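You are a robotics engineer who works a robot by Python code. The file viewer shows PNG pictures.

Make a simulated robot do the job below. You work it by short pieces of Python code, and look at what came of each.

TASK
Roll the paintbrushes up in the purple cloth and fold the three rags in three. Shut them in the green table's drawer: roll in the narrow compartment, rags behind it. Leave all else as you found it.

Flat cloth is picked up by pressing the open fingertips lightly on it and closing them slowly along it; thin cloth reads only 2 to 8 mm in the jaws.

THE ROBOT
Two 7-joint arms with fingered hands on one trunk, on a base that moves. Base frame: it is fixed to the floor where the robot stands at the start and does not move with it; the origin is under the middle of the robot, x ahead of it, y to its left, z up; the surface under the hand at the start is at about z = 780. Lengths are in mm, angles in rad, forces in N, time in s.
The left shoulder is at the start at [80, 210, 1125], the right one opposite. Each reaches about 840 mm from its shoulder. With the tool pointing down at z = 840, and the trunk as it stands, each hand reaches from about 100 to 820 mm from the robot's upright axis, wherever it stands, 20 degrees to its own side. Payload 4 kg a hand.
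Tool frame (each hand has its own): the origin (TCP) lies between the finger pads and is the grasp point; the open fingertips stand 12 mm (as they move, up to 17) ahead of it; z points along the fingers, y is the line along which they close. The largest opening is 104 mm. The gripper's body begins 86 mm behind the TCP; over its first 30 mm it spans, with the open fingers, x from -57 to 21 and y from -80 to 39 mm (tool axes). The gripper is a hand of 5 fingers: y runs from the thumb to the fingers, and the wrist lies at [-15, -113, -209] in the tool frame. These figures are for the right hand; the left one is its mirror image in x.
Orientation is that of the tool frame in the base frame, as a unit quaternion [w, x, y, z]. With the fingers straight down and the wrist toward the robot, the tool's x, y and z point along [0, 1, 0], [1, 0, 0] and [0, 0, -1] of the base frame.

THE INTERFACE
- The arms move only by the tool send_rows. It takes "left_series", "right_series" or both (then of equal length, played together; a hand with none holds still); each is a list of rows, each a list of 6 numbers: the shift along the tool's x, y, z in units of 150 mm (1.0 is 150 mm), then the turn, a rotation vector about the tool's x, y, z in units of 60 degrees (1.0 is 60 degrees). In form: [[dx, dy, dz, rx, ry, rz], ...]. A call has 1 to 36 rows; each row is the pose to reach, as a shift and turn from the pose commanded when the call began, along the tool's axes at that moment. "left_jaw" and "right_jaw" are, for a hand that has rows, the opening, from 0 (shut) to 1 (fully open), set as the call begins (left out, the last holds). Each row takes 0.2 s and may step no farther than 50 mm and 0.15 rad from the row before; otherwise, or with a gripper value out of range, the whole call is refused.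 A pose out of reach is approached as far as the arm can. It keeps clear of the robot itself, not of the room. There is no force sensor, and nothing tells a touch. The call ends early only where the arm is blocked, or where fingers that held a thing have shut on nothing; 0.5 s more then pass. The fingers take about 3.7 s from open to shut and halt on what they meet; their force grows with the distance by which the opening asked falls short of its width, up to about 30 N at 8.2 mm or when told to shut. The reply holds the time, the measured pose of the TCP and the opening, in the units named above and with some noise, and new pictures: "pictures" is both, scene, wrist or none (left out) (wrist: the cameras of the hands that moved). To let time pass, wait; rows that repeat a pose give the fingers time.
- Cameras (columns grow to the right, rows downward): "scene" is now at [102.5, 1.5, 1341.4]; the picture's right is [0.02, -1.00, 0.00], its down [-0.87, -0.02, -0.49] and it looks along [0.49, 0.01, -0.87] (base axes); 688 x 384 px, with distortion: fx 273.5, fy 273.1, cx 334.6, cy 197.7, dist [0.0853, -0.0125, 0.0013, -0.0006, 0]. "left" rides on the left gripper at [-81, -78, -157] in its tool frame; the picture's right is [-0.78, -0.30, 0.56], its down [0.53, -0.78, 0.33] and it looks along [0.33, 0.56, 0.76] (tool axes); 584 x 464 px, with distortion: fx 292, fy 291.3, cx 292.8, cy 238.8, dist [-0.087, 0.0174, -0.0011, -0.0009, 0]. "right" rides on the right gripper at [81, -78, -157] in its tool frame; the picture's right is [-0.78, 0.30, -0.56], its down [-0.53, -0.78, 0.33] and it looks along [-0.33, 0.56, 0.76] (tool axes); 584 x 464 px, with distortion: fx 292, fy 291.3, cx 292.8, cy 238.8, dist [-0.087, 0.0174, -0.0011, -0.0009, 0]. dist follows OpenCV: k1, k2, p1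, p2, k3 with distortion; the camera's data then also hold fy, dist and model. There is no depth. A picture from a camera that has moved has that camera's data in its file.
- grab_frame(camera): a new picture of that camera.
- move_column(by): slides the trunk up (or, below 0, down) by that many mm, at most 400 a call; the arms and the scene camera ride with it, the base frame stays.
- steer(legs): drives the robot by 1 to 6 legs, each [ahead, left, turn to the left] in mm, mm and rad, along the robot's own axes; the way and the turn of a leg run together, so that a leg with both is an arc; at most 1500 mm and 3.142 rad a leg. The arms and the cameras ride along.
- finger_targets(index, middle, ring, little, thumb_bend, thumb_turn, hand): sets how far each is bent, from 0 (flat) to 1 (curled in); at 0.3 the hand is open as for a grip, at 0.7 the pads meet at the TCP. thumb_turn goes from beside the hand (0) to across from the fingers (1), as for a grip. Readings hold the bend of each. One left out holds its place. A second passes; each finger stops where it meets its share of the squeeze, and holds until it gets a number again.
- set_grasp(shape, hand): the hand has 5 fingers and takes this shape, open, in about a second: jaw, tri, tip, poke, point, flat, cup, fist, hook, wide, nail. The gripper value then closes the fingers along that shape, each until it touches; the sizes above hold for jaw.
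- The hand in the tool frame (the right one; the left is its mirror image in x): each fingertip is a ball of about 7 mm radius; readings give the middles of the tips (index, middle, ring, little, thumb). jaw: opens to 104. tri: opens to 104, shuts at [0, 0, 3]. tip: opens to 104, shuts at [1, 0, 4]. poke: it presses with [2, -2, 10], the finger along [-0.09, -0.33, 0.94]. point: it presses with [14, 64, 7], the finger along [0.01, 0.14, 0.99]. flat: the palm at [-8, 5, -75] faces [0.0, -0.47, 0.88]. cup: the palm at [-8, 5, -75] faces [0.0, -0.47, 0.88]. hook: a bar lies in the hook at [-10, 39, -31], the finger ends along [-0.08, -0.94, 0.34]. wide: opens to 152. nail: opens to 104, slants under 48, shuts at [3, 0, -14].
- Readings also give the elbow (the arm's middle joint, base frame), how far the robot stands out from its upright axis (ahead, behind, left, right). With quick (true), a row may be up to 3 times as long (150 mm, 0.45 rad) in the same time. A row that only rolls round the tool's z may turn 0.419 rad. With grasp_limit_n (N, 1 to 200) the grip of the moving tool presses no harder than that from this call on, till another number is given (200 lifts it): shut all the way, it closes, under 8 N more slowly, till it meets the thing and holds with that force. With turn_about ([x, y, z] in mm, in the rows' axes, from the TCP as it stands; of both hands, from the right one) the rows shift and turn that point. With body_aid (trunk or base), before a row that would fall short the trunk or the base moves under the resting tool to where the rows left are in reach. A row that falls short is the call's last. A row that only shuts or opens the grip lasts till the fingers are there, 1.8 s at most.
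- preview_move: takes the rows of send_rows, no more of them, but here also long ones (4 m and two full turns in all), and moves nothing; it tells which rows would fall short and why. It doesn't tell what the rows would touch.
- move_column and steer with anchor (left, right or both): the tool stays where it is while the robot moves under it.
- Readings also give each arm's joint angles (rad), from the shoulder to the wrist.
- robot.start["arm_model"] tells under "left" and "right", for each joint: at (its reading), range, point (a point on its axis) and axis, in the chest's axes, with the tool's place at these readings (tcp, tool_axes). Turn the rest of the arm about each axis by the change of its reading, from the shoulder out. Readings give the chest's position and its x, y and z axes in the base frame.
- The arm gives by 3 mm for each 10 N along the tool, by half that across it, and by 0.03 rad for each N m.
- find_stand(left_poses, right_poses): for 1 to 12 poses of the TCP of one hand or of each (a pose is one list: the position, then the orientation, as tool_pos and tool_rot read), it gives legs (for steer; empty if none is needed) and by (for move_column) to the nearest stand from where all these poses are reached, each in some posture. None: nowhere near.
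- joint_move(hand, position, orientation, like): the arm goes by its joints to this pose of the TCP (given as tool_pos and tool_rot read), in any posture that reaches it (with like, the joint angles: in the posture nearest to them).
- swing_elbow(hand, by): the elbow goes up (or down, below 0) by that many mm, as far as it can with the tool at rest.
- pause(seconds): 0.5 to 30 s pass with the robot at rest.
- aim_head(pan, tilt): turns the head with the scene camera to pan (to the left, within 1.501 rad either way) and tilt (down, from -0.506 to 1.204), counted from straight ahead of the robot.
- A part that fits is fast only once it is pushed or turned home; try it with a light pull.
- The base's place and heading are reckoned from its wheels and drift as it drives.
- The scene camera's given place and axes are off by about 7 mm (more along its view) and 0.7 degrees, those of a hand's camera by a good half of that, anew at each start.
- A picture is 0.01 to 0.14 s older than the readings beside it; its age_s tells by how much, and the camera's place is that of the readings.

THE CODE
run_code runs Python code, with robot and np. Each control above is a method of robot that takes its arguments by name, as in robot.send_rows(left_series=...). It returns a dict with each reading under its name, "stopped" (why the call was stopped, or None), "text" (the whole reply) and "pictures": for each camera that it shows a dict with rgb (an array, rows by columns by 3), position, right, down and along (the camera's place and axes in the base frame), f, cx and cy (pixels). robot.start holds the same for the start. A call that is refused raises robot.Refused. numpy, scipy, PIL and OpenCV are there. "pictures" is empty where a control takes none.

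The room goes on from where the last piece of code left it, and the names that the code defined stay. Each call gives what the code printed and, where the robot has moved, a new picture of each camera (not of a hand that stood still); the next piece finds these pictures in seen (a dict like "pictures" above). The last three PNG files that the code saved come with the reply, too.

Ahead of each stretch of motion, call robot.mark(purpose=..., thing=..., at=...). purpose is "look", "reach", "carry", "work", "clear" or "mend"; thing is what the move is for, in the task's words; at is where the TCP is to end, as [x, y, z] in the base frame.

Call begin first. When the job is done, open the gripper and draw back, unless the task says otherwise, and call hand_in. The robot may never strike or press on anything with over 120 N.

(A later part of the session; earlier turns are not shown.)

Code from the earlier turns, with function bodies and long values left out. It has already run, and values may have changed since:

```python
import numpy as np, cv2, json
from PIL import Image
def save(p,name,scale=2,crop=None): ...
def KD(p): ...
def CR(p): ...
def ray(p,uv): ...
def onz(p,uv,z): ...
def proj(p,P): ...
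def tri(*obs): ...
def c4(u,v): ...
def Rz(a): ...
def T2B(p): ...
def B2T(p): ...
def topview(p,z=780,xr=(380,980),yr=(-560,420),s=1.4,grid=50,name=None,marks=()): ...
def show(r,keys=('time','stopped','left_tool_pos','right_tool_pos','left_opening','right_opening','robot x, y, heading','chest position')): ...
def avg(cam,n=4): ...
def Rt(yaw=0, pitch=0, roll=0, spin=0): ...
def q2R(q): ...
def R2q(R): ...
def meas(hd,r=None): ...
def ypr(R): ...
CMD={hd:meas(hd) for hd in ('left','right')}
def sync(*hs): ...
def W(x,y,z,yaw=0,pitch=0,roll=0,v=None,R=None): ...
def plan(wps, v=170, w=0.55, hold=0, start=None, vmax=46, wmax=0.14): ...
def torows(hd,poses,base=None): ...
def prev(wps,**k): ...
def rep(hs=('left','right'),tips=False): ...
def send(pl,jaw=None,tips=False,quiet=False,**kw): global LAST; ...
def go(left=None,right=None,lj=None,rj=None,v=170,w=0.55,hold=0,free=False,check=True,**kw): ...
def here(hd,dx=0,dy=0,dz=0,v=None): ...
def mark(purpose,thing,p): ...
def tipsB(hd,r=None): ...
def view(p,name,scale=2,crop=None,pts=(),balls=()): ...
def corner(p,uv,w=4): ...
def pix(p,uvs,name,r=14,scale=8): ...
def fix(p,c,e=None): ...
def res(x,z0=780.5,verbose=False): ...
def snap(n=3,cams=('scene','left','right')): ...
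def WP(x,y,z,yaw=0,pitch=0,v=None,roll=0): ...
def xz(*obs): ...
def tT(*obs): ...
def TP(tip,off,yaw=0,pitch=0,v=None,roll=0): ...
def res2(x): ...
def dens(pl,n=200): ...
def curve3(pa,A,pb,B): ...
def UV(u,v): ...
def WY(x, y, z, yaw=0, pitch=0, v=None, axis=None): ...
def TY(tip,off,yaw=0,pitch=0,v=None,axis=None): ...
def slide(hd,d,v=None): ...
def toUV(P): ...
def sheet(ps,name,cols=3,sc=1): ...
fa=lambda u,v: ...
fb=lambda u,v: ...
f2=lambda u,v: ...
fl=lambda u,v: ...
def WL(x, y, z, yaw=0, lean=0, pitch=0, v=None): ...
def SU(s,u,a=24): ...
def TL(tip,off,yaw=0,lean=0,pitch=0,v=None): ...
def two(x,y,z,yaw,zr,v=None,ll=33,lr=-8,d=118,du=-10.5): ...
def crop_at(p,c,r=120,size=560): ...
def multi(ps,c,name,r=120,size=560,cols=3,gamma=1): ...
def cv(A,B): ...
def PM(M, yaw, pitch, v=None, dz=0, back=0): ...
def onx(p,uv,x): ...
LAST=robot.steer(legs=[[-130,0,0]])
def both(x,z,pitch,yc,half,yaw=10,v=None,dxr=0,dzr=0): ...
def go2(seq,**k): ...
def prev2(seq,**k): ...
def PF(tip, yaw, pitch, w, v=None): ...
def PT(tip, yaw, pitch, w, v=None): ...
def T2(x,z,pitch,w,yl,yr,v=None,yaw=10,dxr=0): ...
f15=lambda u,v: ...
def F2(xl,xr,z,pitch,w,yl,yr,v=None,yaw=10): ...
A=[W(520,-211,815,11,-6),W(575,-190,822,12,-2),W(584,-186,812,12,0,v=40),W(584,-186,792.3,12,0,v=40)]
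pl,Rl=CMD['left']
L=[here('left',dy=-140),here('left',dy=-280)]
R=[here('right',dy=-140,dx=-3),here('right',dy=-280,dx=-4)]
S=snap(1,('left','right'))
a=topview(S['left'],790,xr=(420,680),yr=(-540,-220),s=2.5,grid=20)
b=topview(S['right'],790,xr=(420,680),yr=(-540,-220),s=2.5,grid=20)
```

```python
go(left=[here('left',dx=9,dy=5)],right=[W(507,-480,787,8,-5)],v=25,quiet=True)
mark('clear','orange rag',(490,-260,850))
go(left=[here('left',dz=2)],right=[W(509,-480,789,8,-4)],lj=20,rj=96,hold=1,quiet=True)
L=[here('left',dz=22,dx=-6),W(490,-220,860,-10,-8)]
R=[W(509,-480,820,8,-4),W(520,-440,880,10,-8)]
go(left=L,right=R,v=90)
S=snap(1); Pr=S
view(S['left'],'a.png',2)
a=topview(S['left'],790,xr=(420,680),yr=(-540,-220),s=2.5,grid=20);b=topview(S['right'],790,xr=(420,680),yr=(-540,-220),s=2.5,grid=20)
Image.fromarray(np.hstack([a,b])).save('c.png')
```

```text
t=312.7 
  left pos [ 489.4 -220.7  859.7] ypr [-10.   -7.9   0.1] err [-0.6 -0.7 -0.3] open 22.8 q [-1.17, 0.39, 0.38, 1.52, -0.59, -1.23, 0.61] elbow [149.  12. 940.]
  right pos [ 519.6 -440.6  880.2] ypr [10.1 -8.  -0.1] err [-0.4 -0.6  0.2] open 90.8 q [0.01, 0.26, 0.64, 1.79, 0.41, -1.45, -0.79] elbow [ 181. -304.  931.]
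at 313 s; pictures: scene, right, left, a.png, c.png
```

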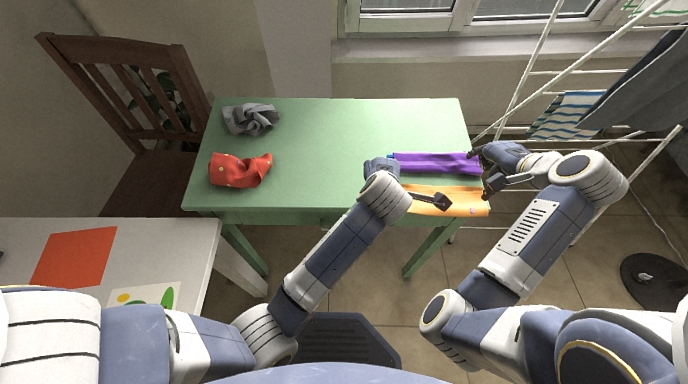

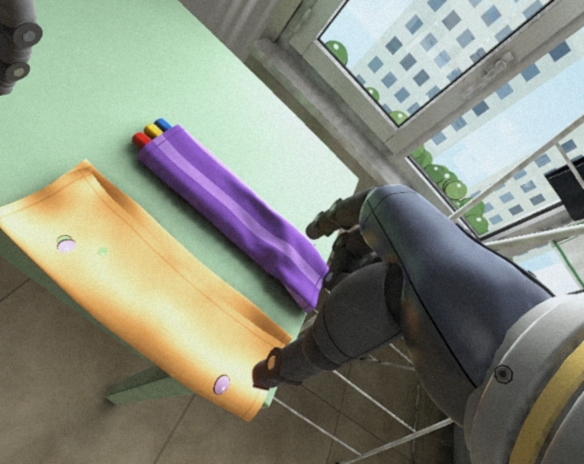

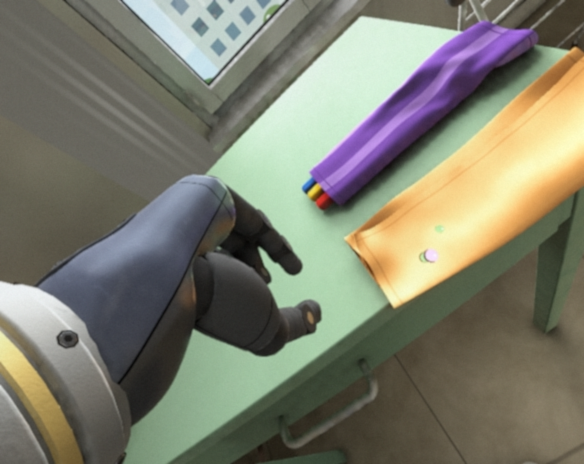

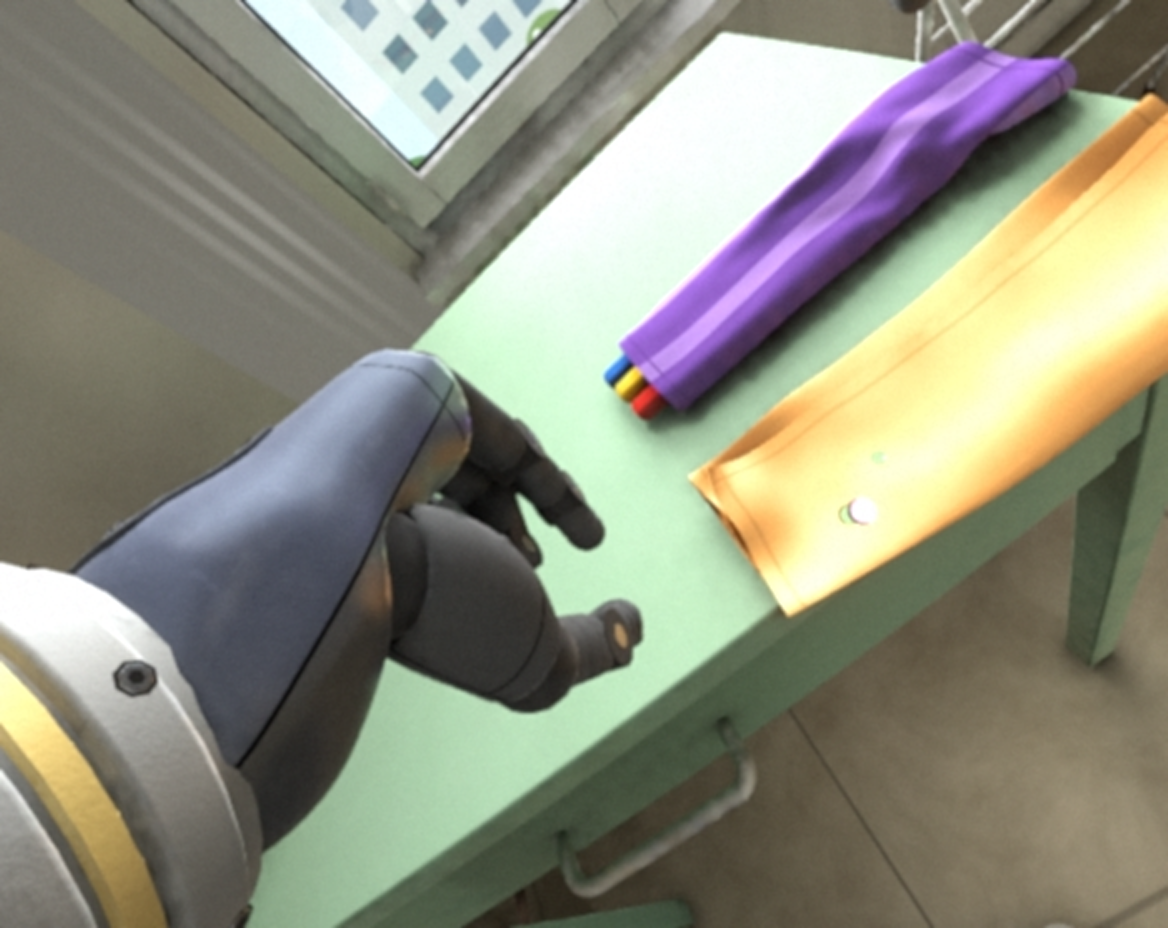

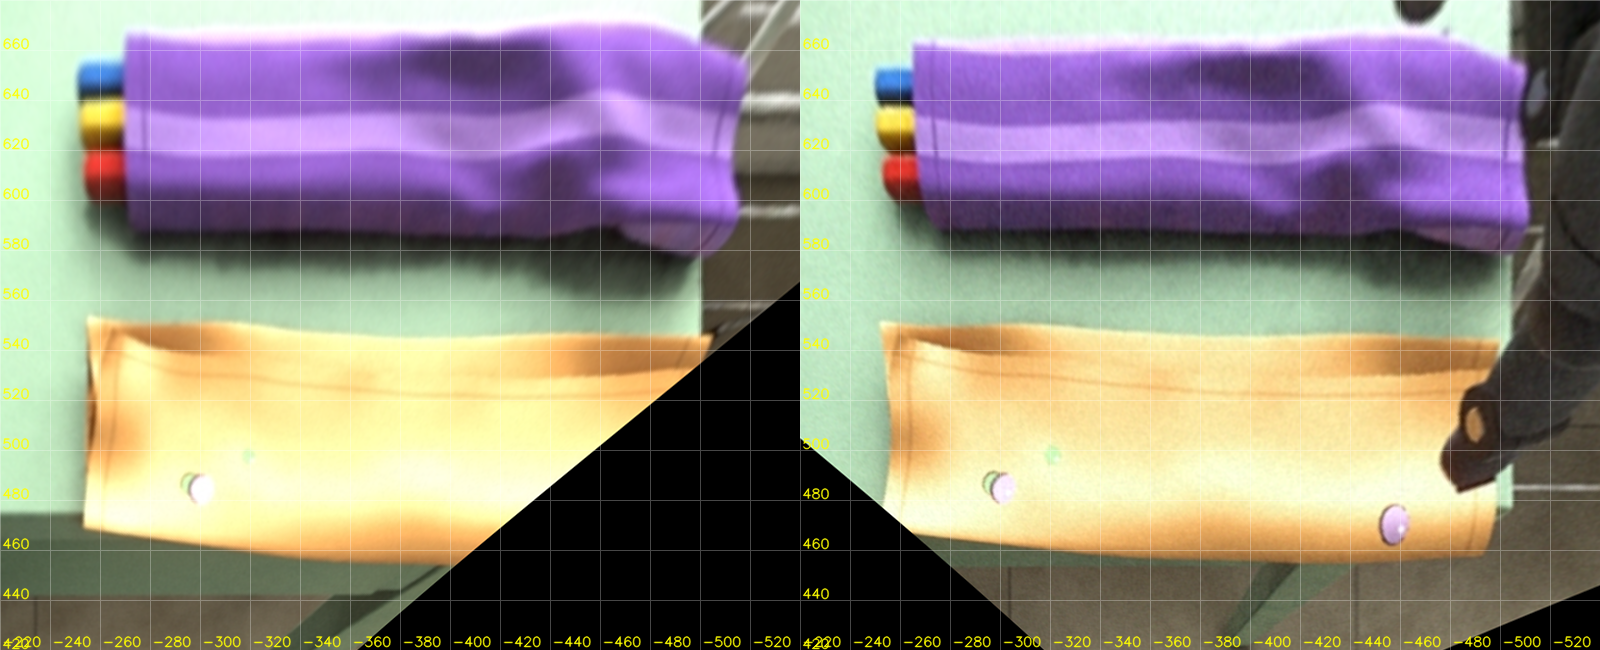

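```python
M=(614,104,790)
mark('reach','red rag',M)
L=[W(560,-60,870,-10,-6),PM(M,-10,-3,dz=55),PM(M,-10,-2,v=70)]
R=[WL(540,-350,910,12,-12,-5),WL(560,-240,925,15,-30),WL(565,-200,925,15,-38)]
print(prev({'left':L,'right':R})['text'].split('\n')[0])
go(left=L,right=R,lj=40,rj=26,v=190,quiet=True)
go(left=[here('left')],lj=0,hold=6,grasp_limit_n=15,tips=True)
S=snap(1,('left',)); view(S['left'],'a.png',2)
```

```text
every row is in reach
t=320.7 
  left pos [613.9 102.7 794. ] ypr [-9.8 -2.  -0.4] err [ 0.1 -1.3  0.5] open 0.0 q [-0.41, 0.42, 0.71, 1.37, 0.05, -1.09, -0.52] elbow [214.  50. 945.]
    tips [[-2.3, 5.6, 4.7], [9.8, -1.4, -58.4], [24.9, -4.8, -65.7], [36.9, -6.1, -70.3], [1.2, -8.6, 4.7]] bend [0.67, 1.0, 1.0, 1.0, 0.7, 1.0]
at 321 s; pictures: scene, right, left, a.png
```

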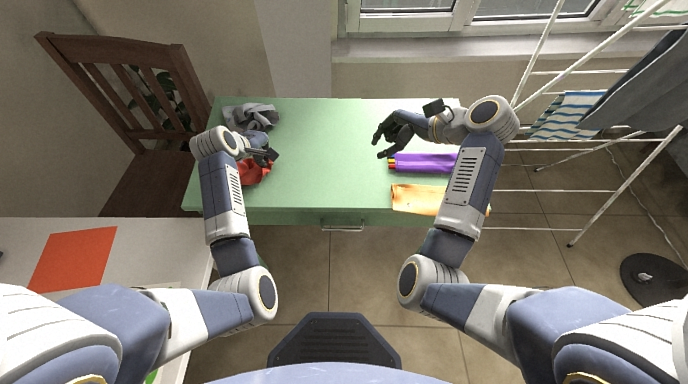

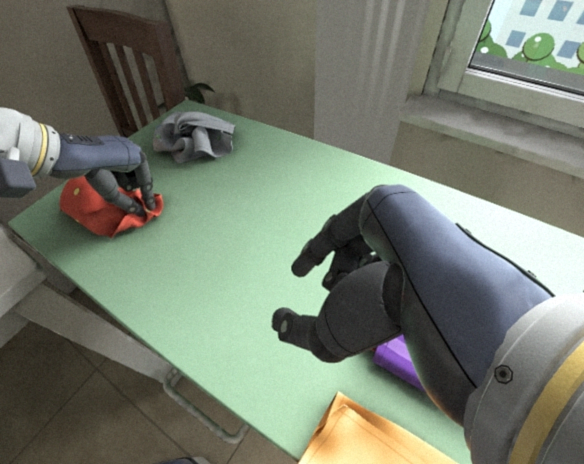

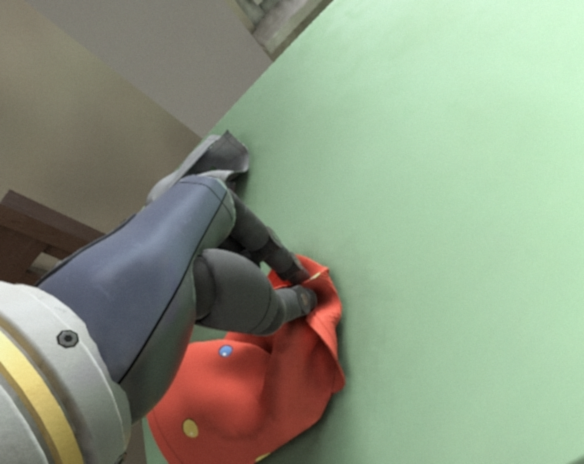

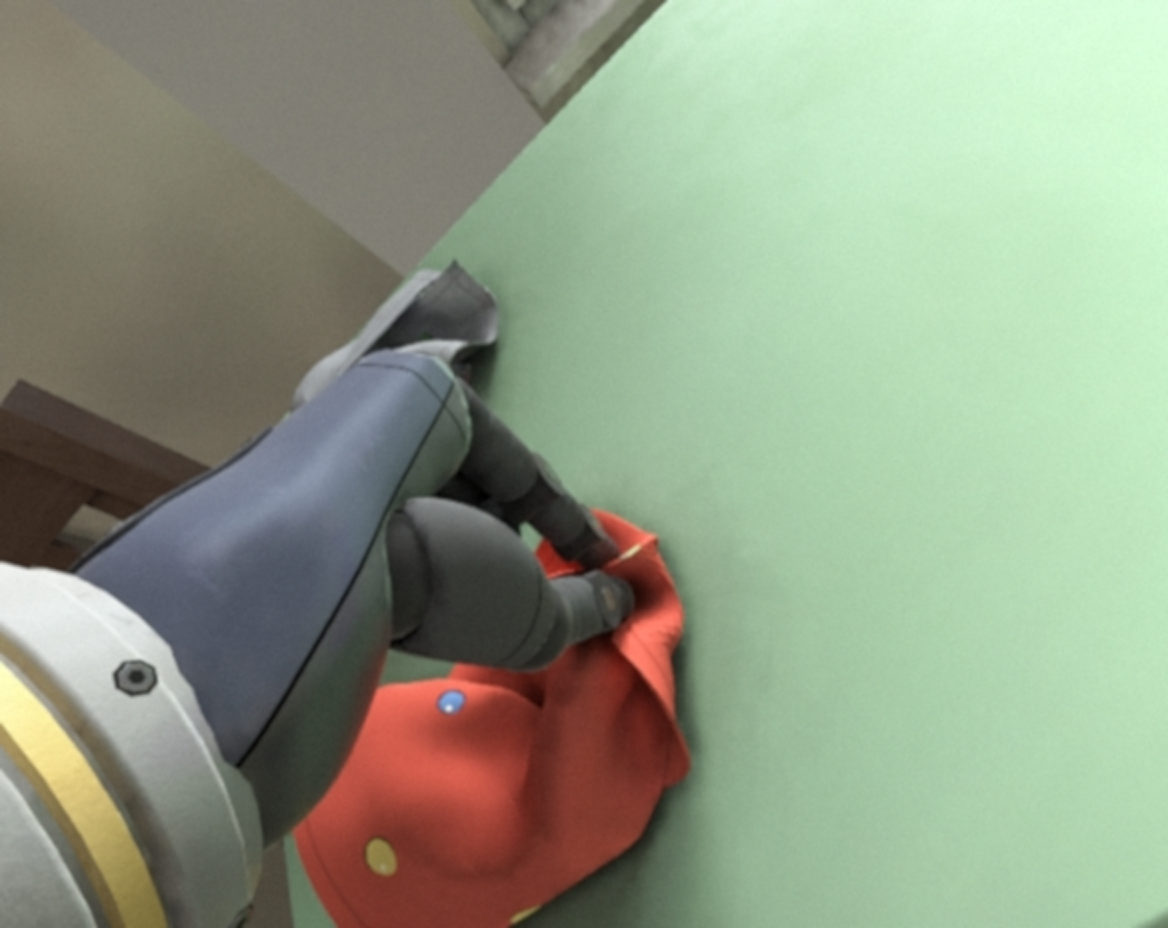

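```python
mark('work','red rag',(640,20,1130))
L=[PM((614,110,850),-14,-12),PM((620,100,970),-25,-30),PM((640,20,1130),-42,-55)]
print(prev({'left':L})['text'].split('\n')[0])
go(left=L,v=150,w=0.5,hold=2,tips=True)
S=snap(1); Ps=S
fh=multi([S['scene'],S['right'],S['left']],(640,20,990),'a.png',r=150,size=650,gamma=0.75)
```

```text
every row is in reach
t=323.8 
  left pos [ 637.9   20.9 1132.2] ypr [-41.9 -55.3  -0.1] err [ 0.  -1.   0.2] open 0.0 q [-0.3, 0.66, 0.74, 1.7, 0.97, -1.37, -0.98] elbow [280.  41. 979.]
    tips [[-2.3, 5.6, 4.7], [9.8, -1.4, -58.4], [26.2, -4.8, -66.1], [36.9, -6.1, -70.3], [0.2, -9.3, 4.5]] bend [0.66, 1.0, 1.0, 1.0, 0.7, 1.0]
at 325 s; pictures: scene, left, a.png
```

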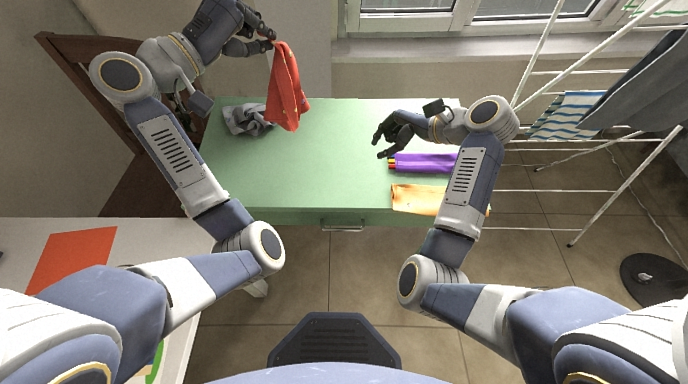

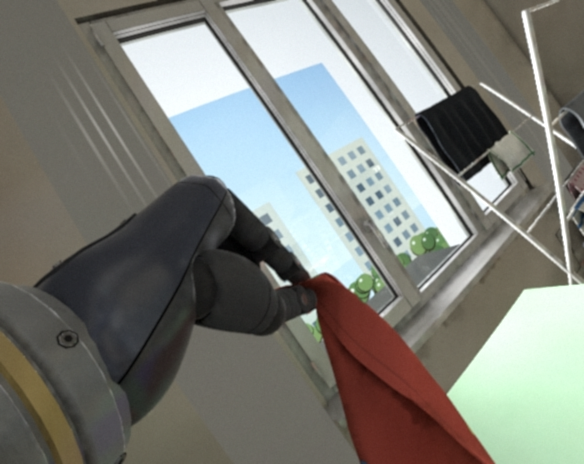

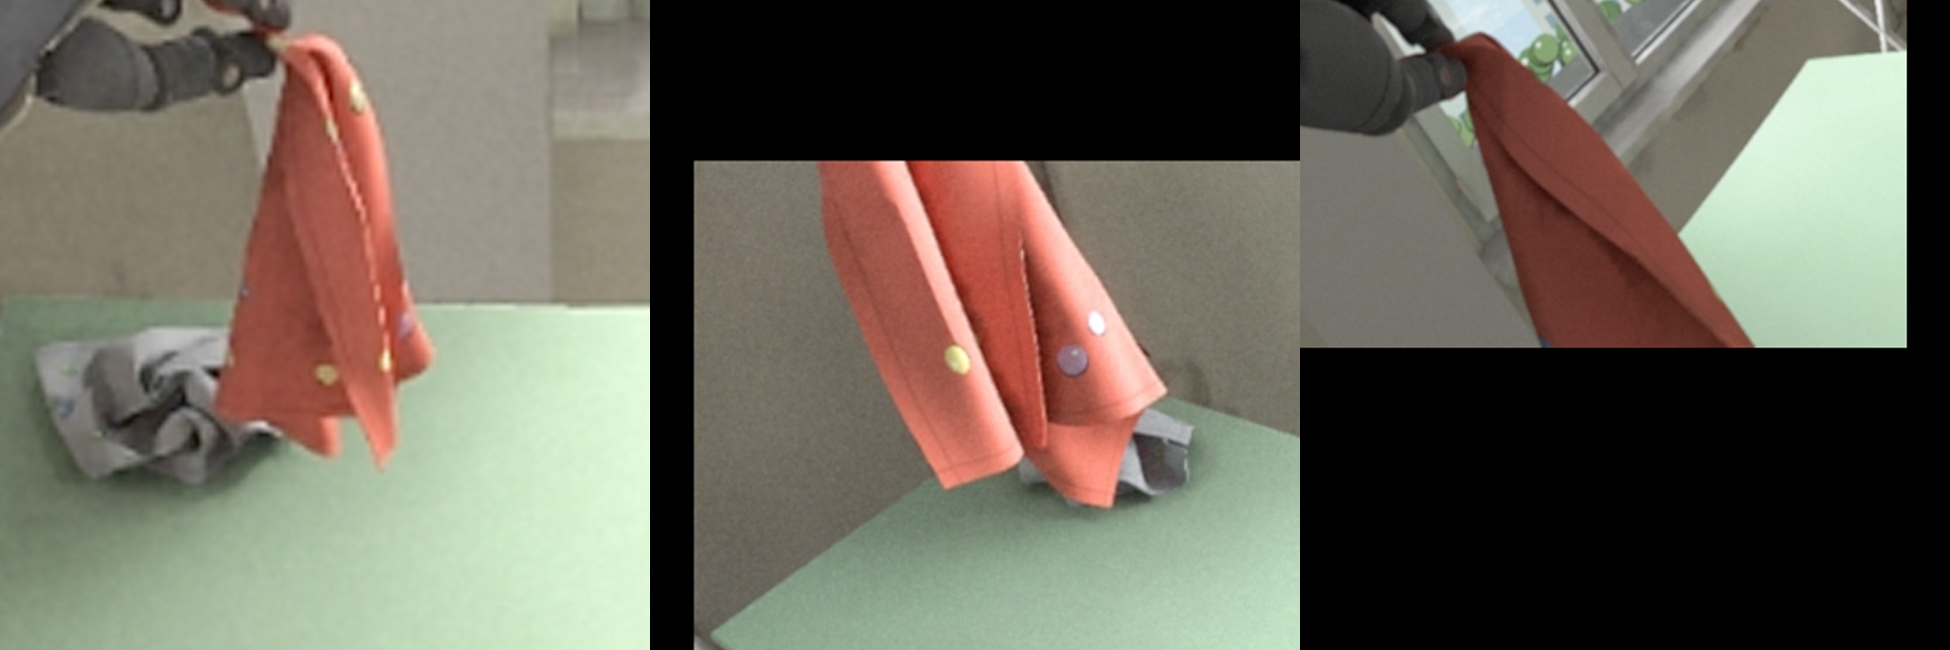

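```python
print('near corner',tT(fh(382,470),fh(947,488)))
print('lowest',tT(fh(333,458),fh(1110,507)))
print('third?',tT(fh(398,382),fh(1045,445)))
print('right fold bottom',tT(fh(435,358),fh(1167,392)))
print('yellow',tT(fh(386,358),fh(957,360)),'purple',tT(fh(404,322),fh(1073,360)))
print('near hem',[np.round(o).tolist() for o in curve3(S['scene'],[fh(*q)[1] for q in [(362,430),(340,370),(315,300),(295,230)]],S['right'],[fh(*q)[1] for q in [(947,488),(905,415),(865,330),(830,250),(820,165)]])])
view(S['scene'],'a.png',9,crop=(255,30,325,140))
view(S['right'],'b.png',4,crop=(20,0,290,200))
```

```text
near corner (array([583. ,  -6.3, 953. ]), [0.0, 0.0])
lowest (array([688.5,  45.8, 845.8]), [0.5, 0.5])
third? (array([634.6, -10.8, 951.1]), [6.7, 6.7])
right fold bottom (array([691.2, -24.5, 935. ]), [8.5, 8.5])
yellow (array([610.4, -11.7, 997.3]), [1.0, 1.0]) purple (array([658.8, -14. , 974.9]), [1.4, 1.4])
near hem [[[586.0, 0.0, 977.0]], [[591.0, 6.0, 1009.0]], [[599.0, 13.0, 1041.0]], []]
at 325 s; pictures: a.png, b.png
```

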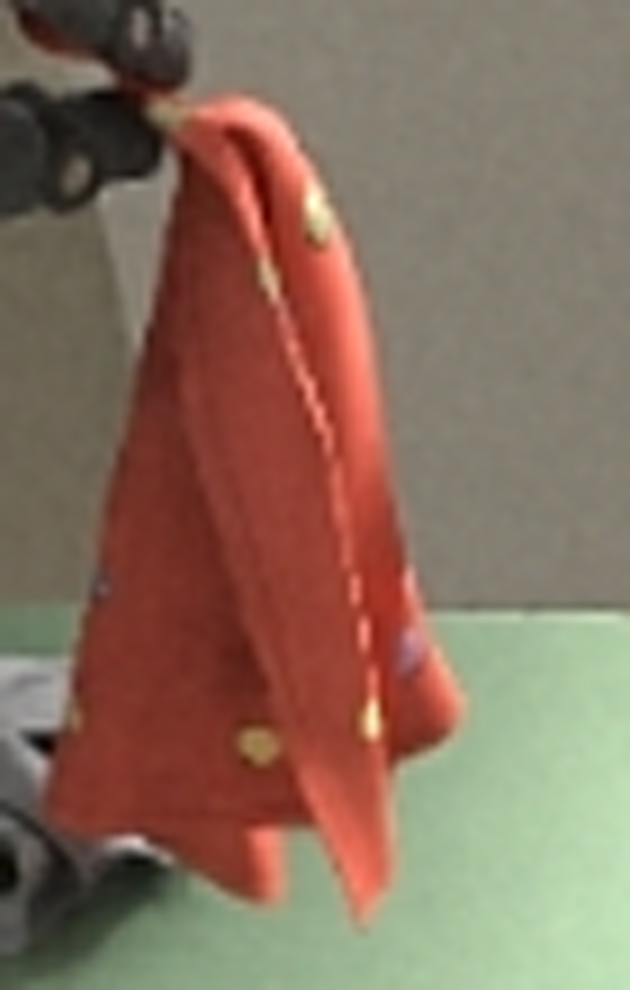

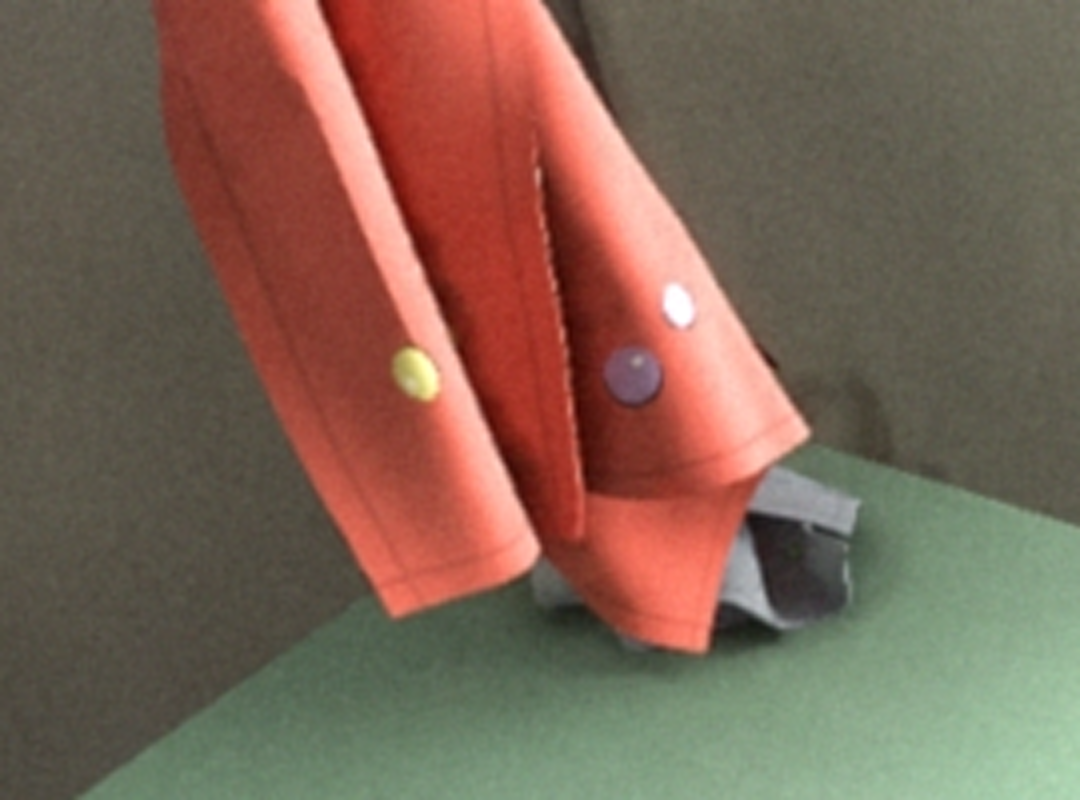

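```python
fs=lambda u,v:(255+(u+.5)/9-.5,30+(v+.5)/9-.5); fr=lambda u,v:(20+(u+.5)/4-.5,(v+.5)/4-.5)
print('C',tT((S['scene'],fs(277,906)),(S['right'],fr(709,653))))
print('up hem',[np.round(o).tolist() for o in curve3(S['scene'],[fs(283,880),fs(284,850),fs(281,830)],S['right'],[fr(*q) for q in [(709,653),(718,590),(735,530),(765,470)]])])
print('left hem',[np.round(o).tolist() for o in curve3(S['right'],[fr(*q) for q in [(670,648),(630,635),(600,613),(560,578)]],S['scene'],[fs(*q) for q in [(277,906),(250,903),(215,880),(180,855),(150,832)]])])
C0=np.array([688.5,45.8,845.8])+[-10,-60,60]
L=[PM((630,-40,1190),-42,-58)]
R=[WL(620,-150,925,15,-58),WL(C0[0]-10,C0[1]-45,C0[2]+16,15,-72)]
print(prev({'left':[PM((635,-10,1160),-42,-56)]+L+L,'right':R+[WL(C0[0],C0[1]+8,C0[2]+14,15,-72)]})['text'])
```

```text
C (array([689.2,  44.2, 845.3]), [0.4, 0.4])
up hem [[[692.0, 41.0, 855.0]], [[696.0, 40.0, 864.0]], [[700.0, 40.0, 868.0]]]
left hem [[], [], [[657.0, 45.0, 884.0]], [[654.0, 52.0, 897.0]]]
every row is in reach
left fingertips at the last pose, as now bent (base frame): [[617.0, 141.0, 1194.0], [569.0, 176.0, 1221.0], [569.0, 194.0, 1223.0], [570.0, 206.0, 1224.0], [610.0, 147.0, 1182.0]]
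right fingertips at the last pose, as now bent (base frame): [[665.0, 206.0, 919.0], [672.0, 150.0, 926.0], [676.0, 137.0, 913.0], [681.0, 128.0, 904.0], [631.0, 183.0, 919.0]]
at 327 s; pictures: scene
```

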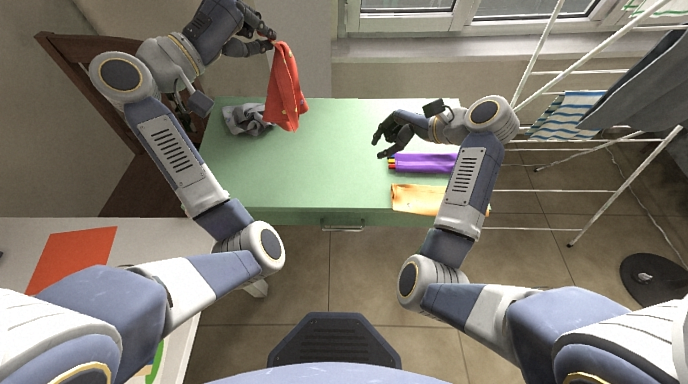

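```python
C0=np.array([683,-52,906.])
L=[PM((636,-10,1165),-60,-57),PM((630,-40,1190),-78,-58)]
R=[WL(620,-175,922,18,-56),WL(C0[0]+18,C0[1]-50,C0[2]+18,25,-72)]
print(prev({'left':L,'right':R})['text'].split('\n')[0])
mark('reach','red rag',C0+[0,8,14])
go(left=L,right=R,v=110,w=0.4,hold=3,tips=False)
S=snap(1); Pt=S
fh=multi([S['scene'],S['right']],C0+[0,0,40],'a.png',r=80,size=800,cols=2,gamma=0.75)
```

```text
right hand would fall short: row 7 (row 7: joint 4 at its end (1 is at the shoulder); short by 17.0 mm and 0.035 rad; the last pose is in reach with the trunk moved by -50.0 mm; with body_aid the robot looks for a place from which the rows are in reach)
t=329.8 
  left pos [ 629.4  -38.3 1192.2] ypr [-78.5 -58.    0.5] err [ 0.  -1.2  0.3] open 0.0 q [-0.13, 1.05, 0.62, 1.15, 1.19, -1.8, -1.08] elbow [ 367.   60. 1061.]
  right pos [ 690.7 -114.3  922.8] ypr [24.2  0.1 70. ] err [-10.3 -12.3  -1.2] open 25.5 q [0.04, 1.14, 0.66, 0.04, 0.73, -1.3, -0.56] elbow [ 385. -314. 1085.]
at 331 s; pictures: scene, right, left, a.png
```

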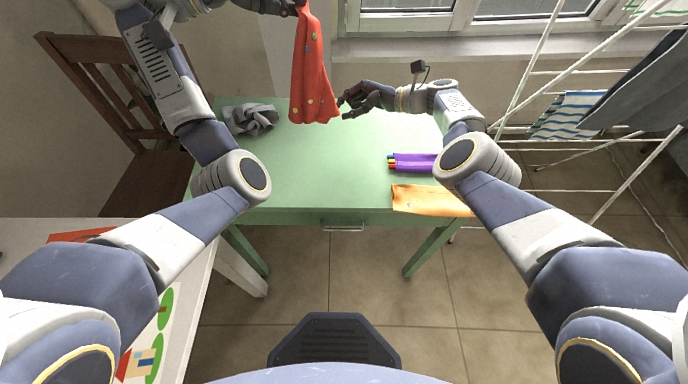

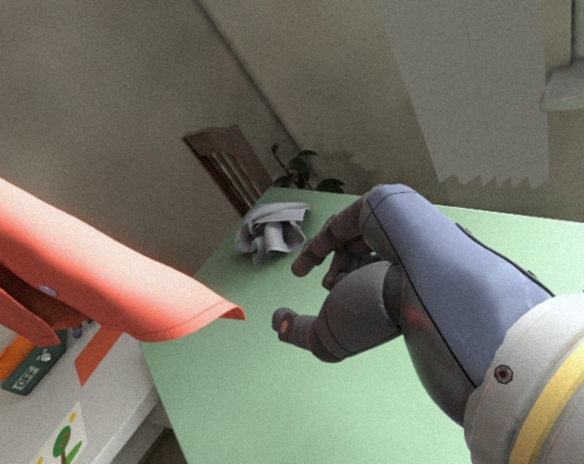

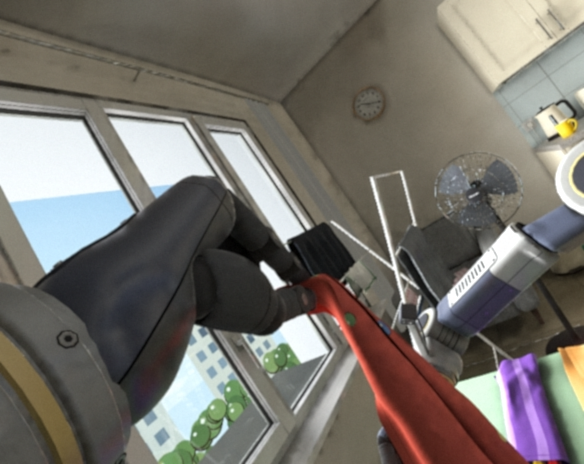

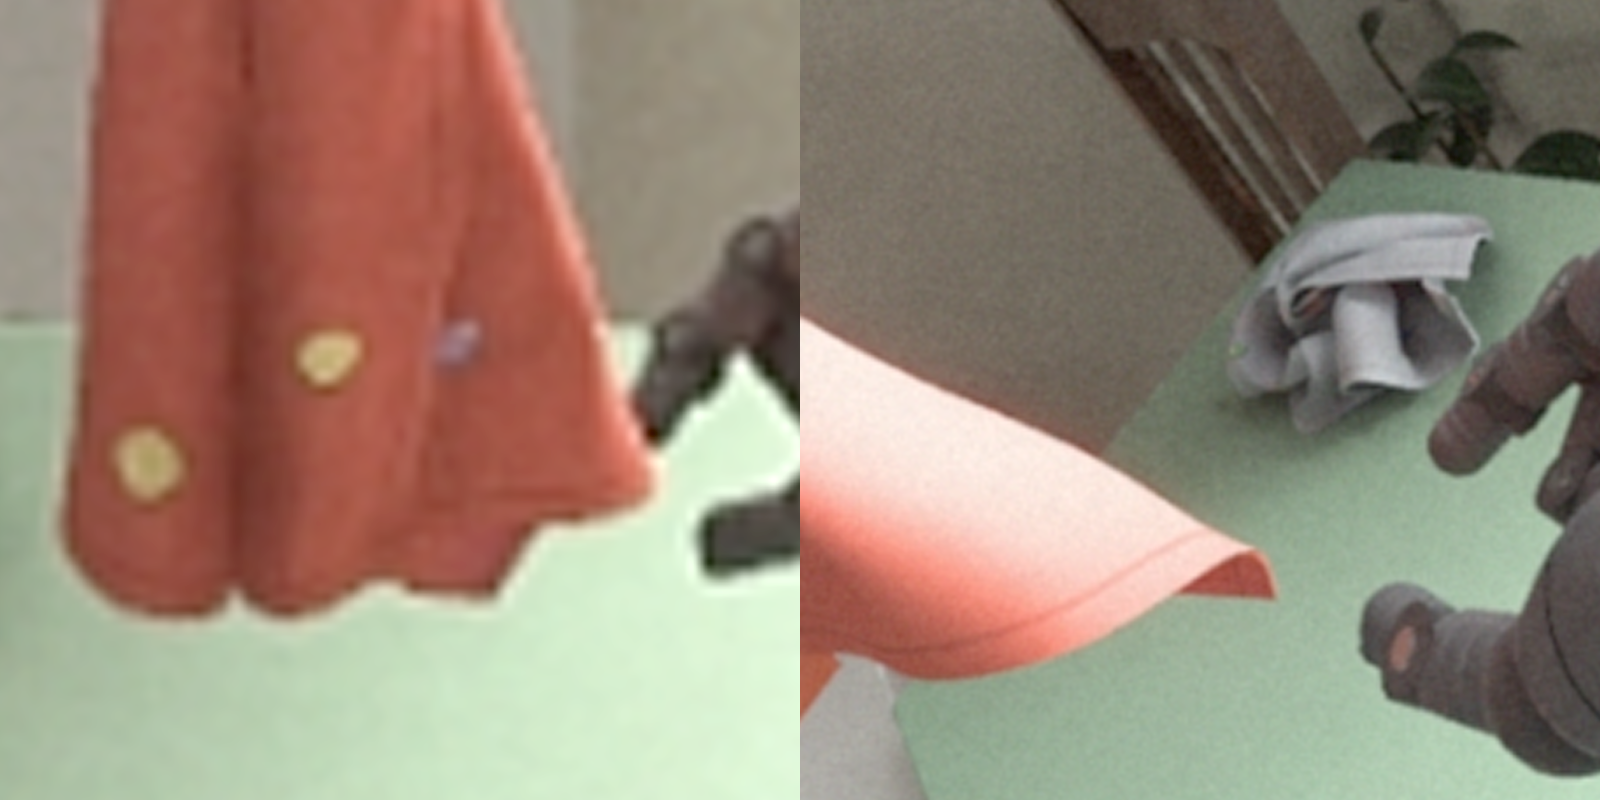

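```python
import inspect
sync('right')
rep()
S=snap(3)
fs=view(S['scene'],'a.png',2)
fr=view(S['right'],'b.png',2)
fl=view(S['left'],'c.png',2)
```

```text
t=329.8 
  left pos [ 629.4  -38.3 1192.2] ypr [-78.5 -58.    0.5] err [ 0.  -1.2  0.3] open 0.0 q [-0.13, 1.05, 0.62, 1.15, 1.19, -1.8, -1.08] elbow [ 367.   60. 1061.]
  right pos [ 690.7 -114.3  922.8] ypr [24.2  0.1 70. ] err [0. 0. 0.] open 25.5 q [0.04, 1.14, 0.66, 0.04, 0.73, -1.3, -0.56] elbow [ 385. -314. 1085.]
at 333 s; pictures: a.png, b.png, c.png
```

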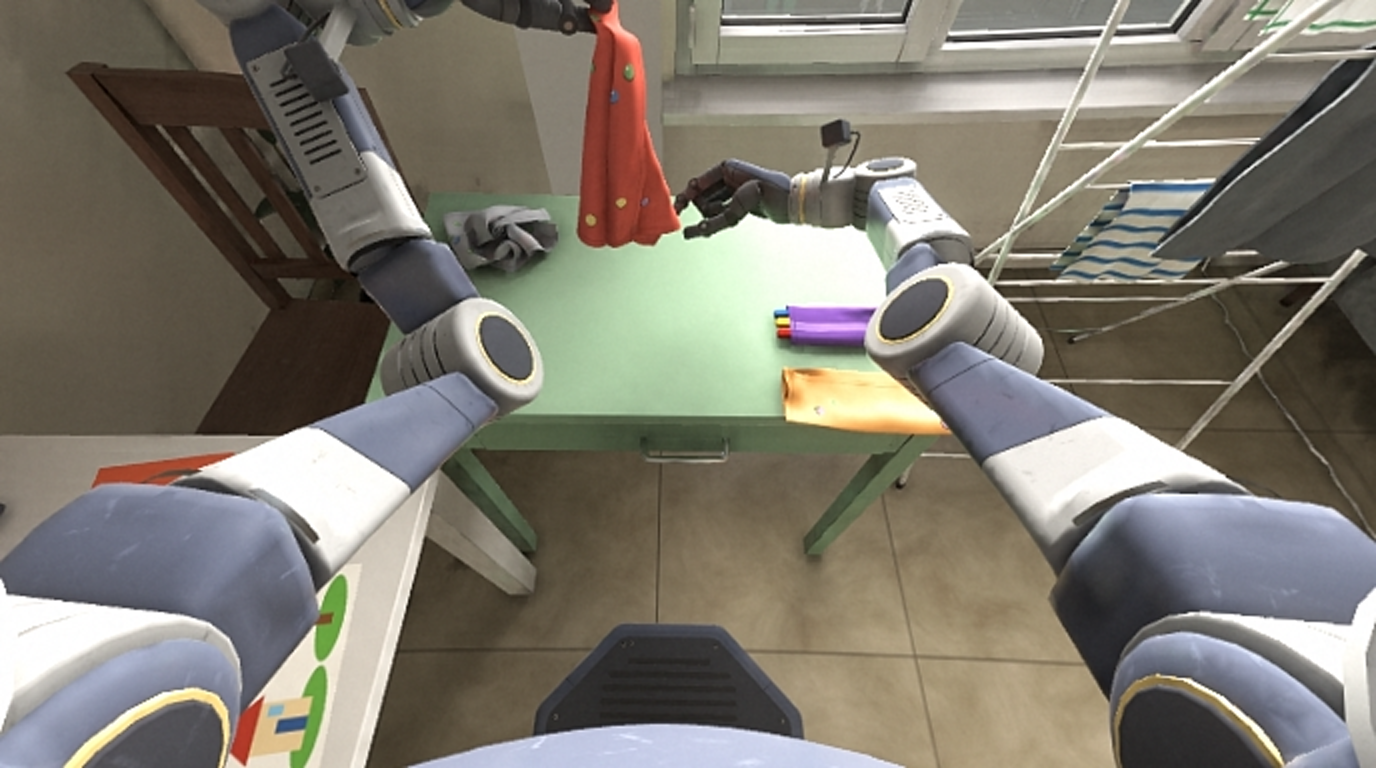

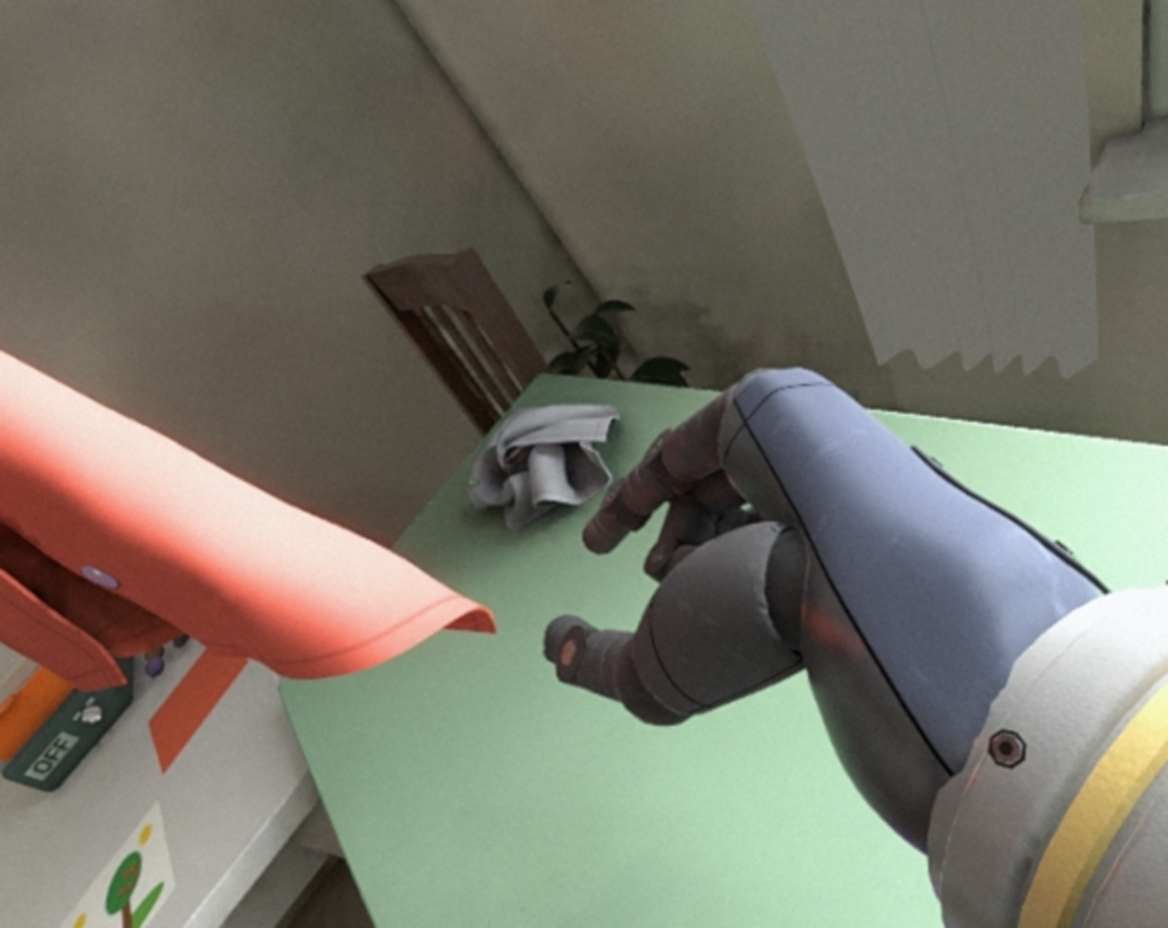

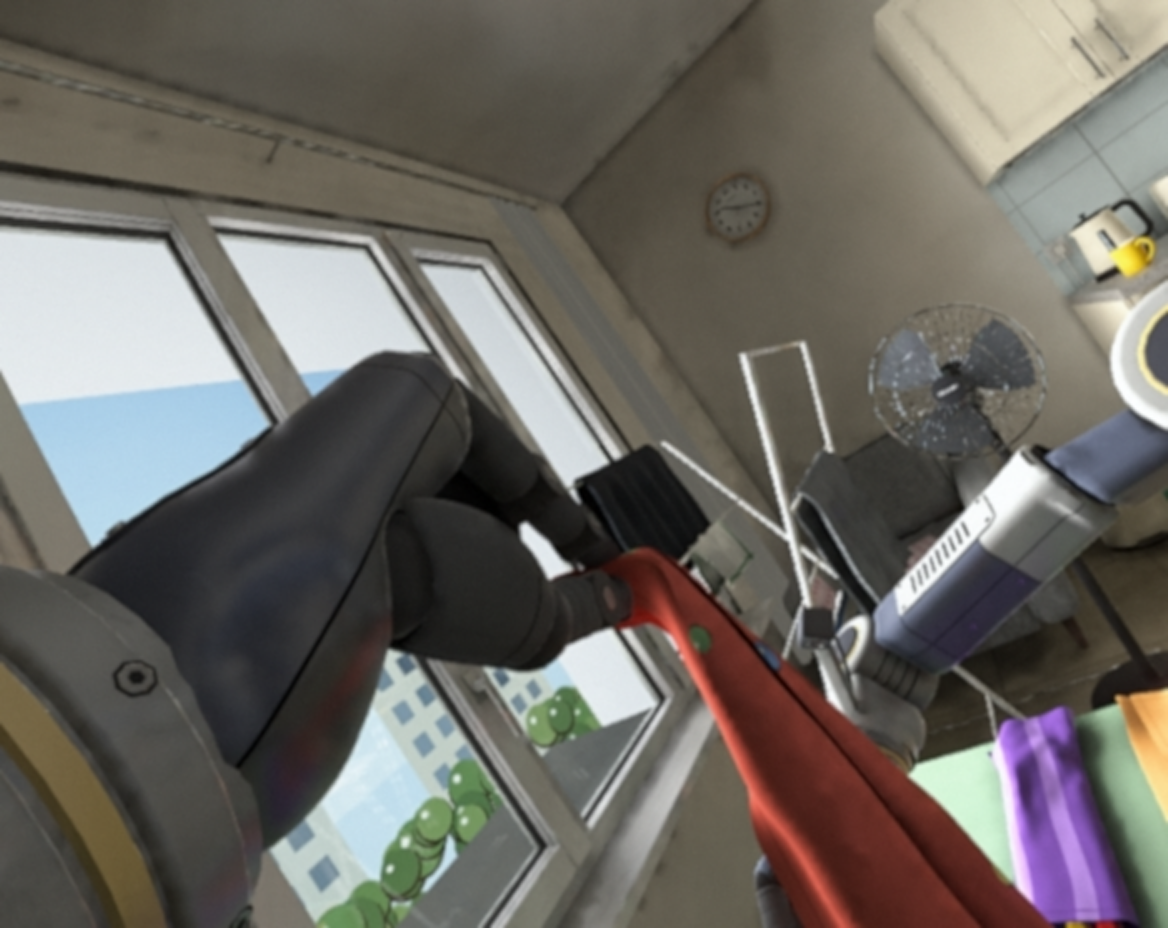

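```python
fh=multi([S['scene'],S['right']],(670,-45,940),'a.png',r=100,size=800,cols=2)
for nm,a,b in [('fold',(678,231),(470,603)),('tip',(655,246),(495,631)),('tip2',(678,231),(495,631))]:
    print(nm,tT((S['scene'],fs(*a)),(S['right'],fr(*b))))
```

```text
fold (array([ 657.4, -104.4,  944. ]), [5.8, 5.8])
tip (array([656.8, -77.4, 912.3]), [0.8, 0.8])
tip2 (array([ 658.5, -106.9,  936.4]), [0.5, 0.5])
at 333 s; pictures: a.png
```

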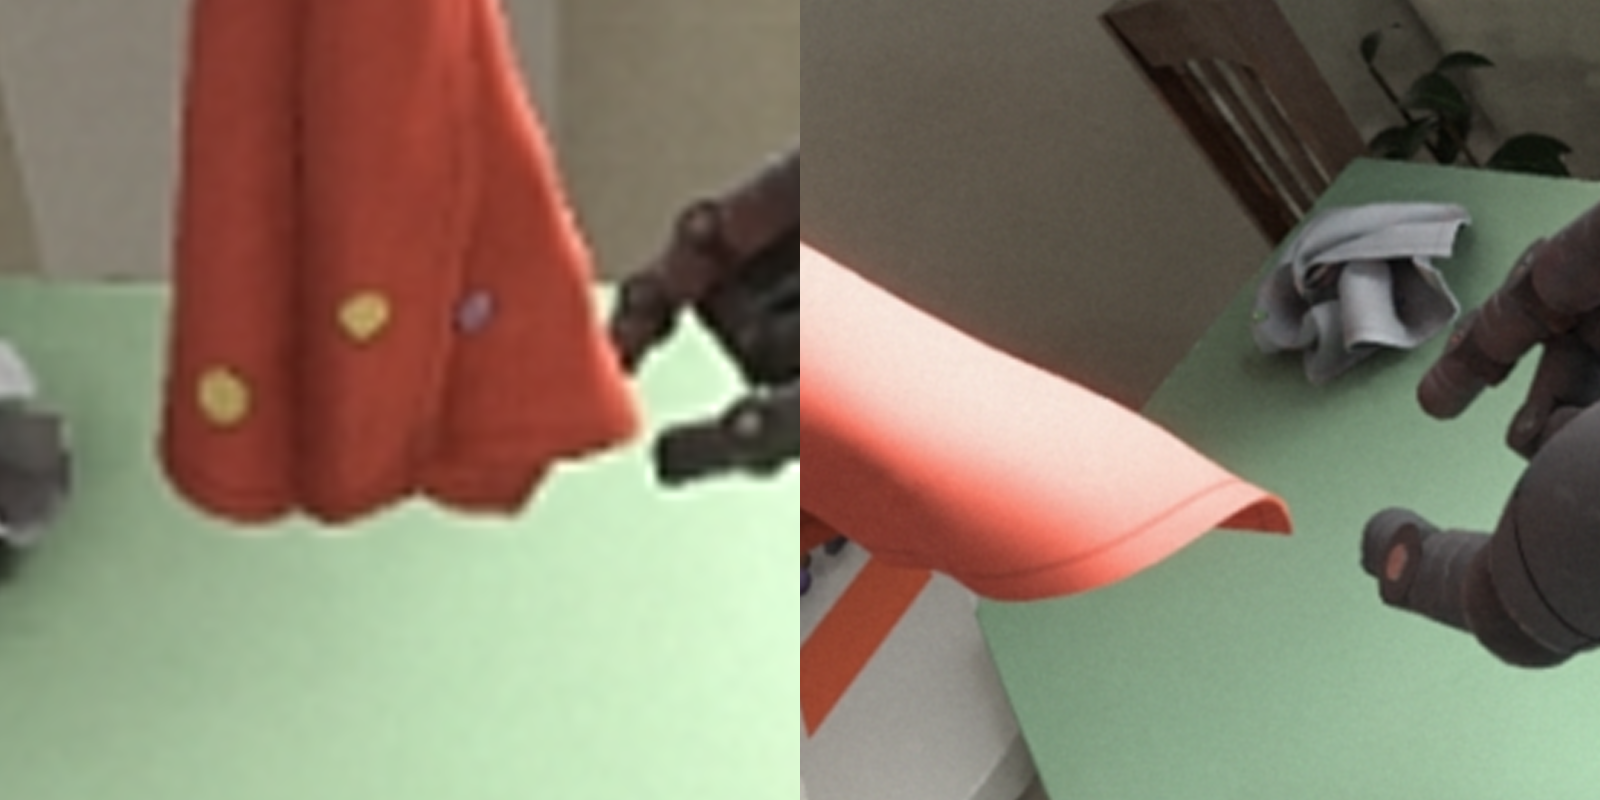

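```python
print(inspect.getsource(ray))
print(B2T(S['right']['position']),B2T(S['scene']['position']),B2T(S['left']['position']))
p=S['right']; im=cv2.resize(np.ascontiguousarray(p['rgb']),None,fx=2,fy=2,interpolation=cv2.INTER_CUBIC)
cols=[(255,255,0),(0,255,255),(255,0,255),(0,0,255),(0,255,0)]
for k,uv in enumerate([(636,432),(520,514),(550,464),(420,495),(475,310)]):
    o=fh(*uv); d=ray(o[0],o[1])
    if isinstance(d,tuple): d=d[1]
    for t in range(550,800,10):
        X=S['scene']['position']+d*t; q=proj(p,X)
        cv2.circle(im,(int(q[0]*2+.5),int(q[1]*2+.5)),2,cols[k],-1)
        if t%50==0: cv2.putText(im,str(B2T(X).round().astype(int).tolist()),(int(q[0]*2),int(q[1]*2)),0,.35,cols[k],1,cv2.LINE_AA)
Image.fromarray(im[350:850,0:800]).resize((1600,1000),Image.BICUBIC).save('a.png')
```

```text
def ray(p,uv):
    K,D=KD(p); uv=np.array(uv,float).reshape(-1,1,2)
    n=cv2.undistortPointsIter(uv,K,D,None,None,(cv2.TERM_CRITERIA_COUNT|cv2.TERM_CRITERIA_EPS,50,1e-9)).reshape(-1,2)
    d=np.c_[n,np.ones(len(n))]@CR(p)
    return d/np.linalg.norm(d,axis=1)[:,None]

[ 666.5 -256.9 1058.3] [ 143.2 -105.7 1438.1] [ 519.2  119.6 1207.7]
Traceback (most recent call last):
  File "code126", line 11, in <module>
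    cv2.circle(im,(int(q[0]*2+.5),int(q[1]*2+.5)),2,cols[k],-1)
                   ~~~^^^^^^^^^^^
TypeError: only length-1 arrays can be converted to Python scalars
at 333 s; pictures: none, as the robot has not moved
```

```python
def epi(obs,p,name,crop=None,scale=4,ts=range(400,900,10)):
    crop=crop or (0,0,p['rgb'].shape[1],p['rgb'].shape[0])
    im=cv2.resize(np.ascontiguousarray(p['rgb'][crop[1]:crop[3],crop[0]:crop[2]]),None,fx=scale,fy=scale,interpolation=cv2.INTER_CUBIC)
    cols=[(255,255,0),(0,255,255),(255,0,255),(0,0,255),(0,255,0),(255,255,255)]
    for k,o in enumerate(obs):
        d=ray(o[0],o[1])[0]
        for t in ts:
            X=o[0]['position']+d*t; q=np.ravel(proj(p,X)); u=int((q[0]-crop[0]+.5)*scale); v=int((q[1]-crop[1]+.5)*scale)
            if not(-100<u<5000 and -100<v<5000): continue
            cv2.circle(im,(u,v),2,cols[k%6],-1)
            if t%50==0: cv2.putText(im,str(B2T(X).round().astype(int).tolist()),(u,v),0,.45,cols[k%6],1,cv2.LINE_AA)
    Image.fromarray(im).save(name)
epi([fh(*uv) for uv in [(636,432),(520,514),(550,464),(420,495),(475,310)]],S['right'],'a.png',(0,175,400,425))
```

```text
at 333 s; pictures: a.png
```

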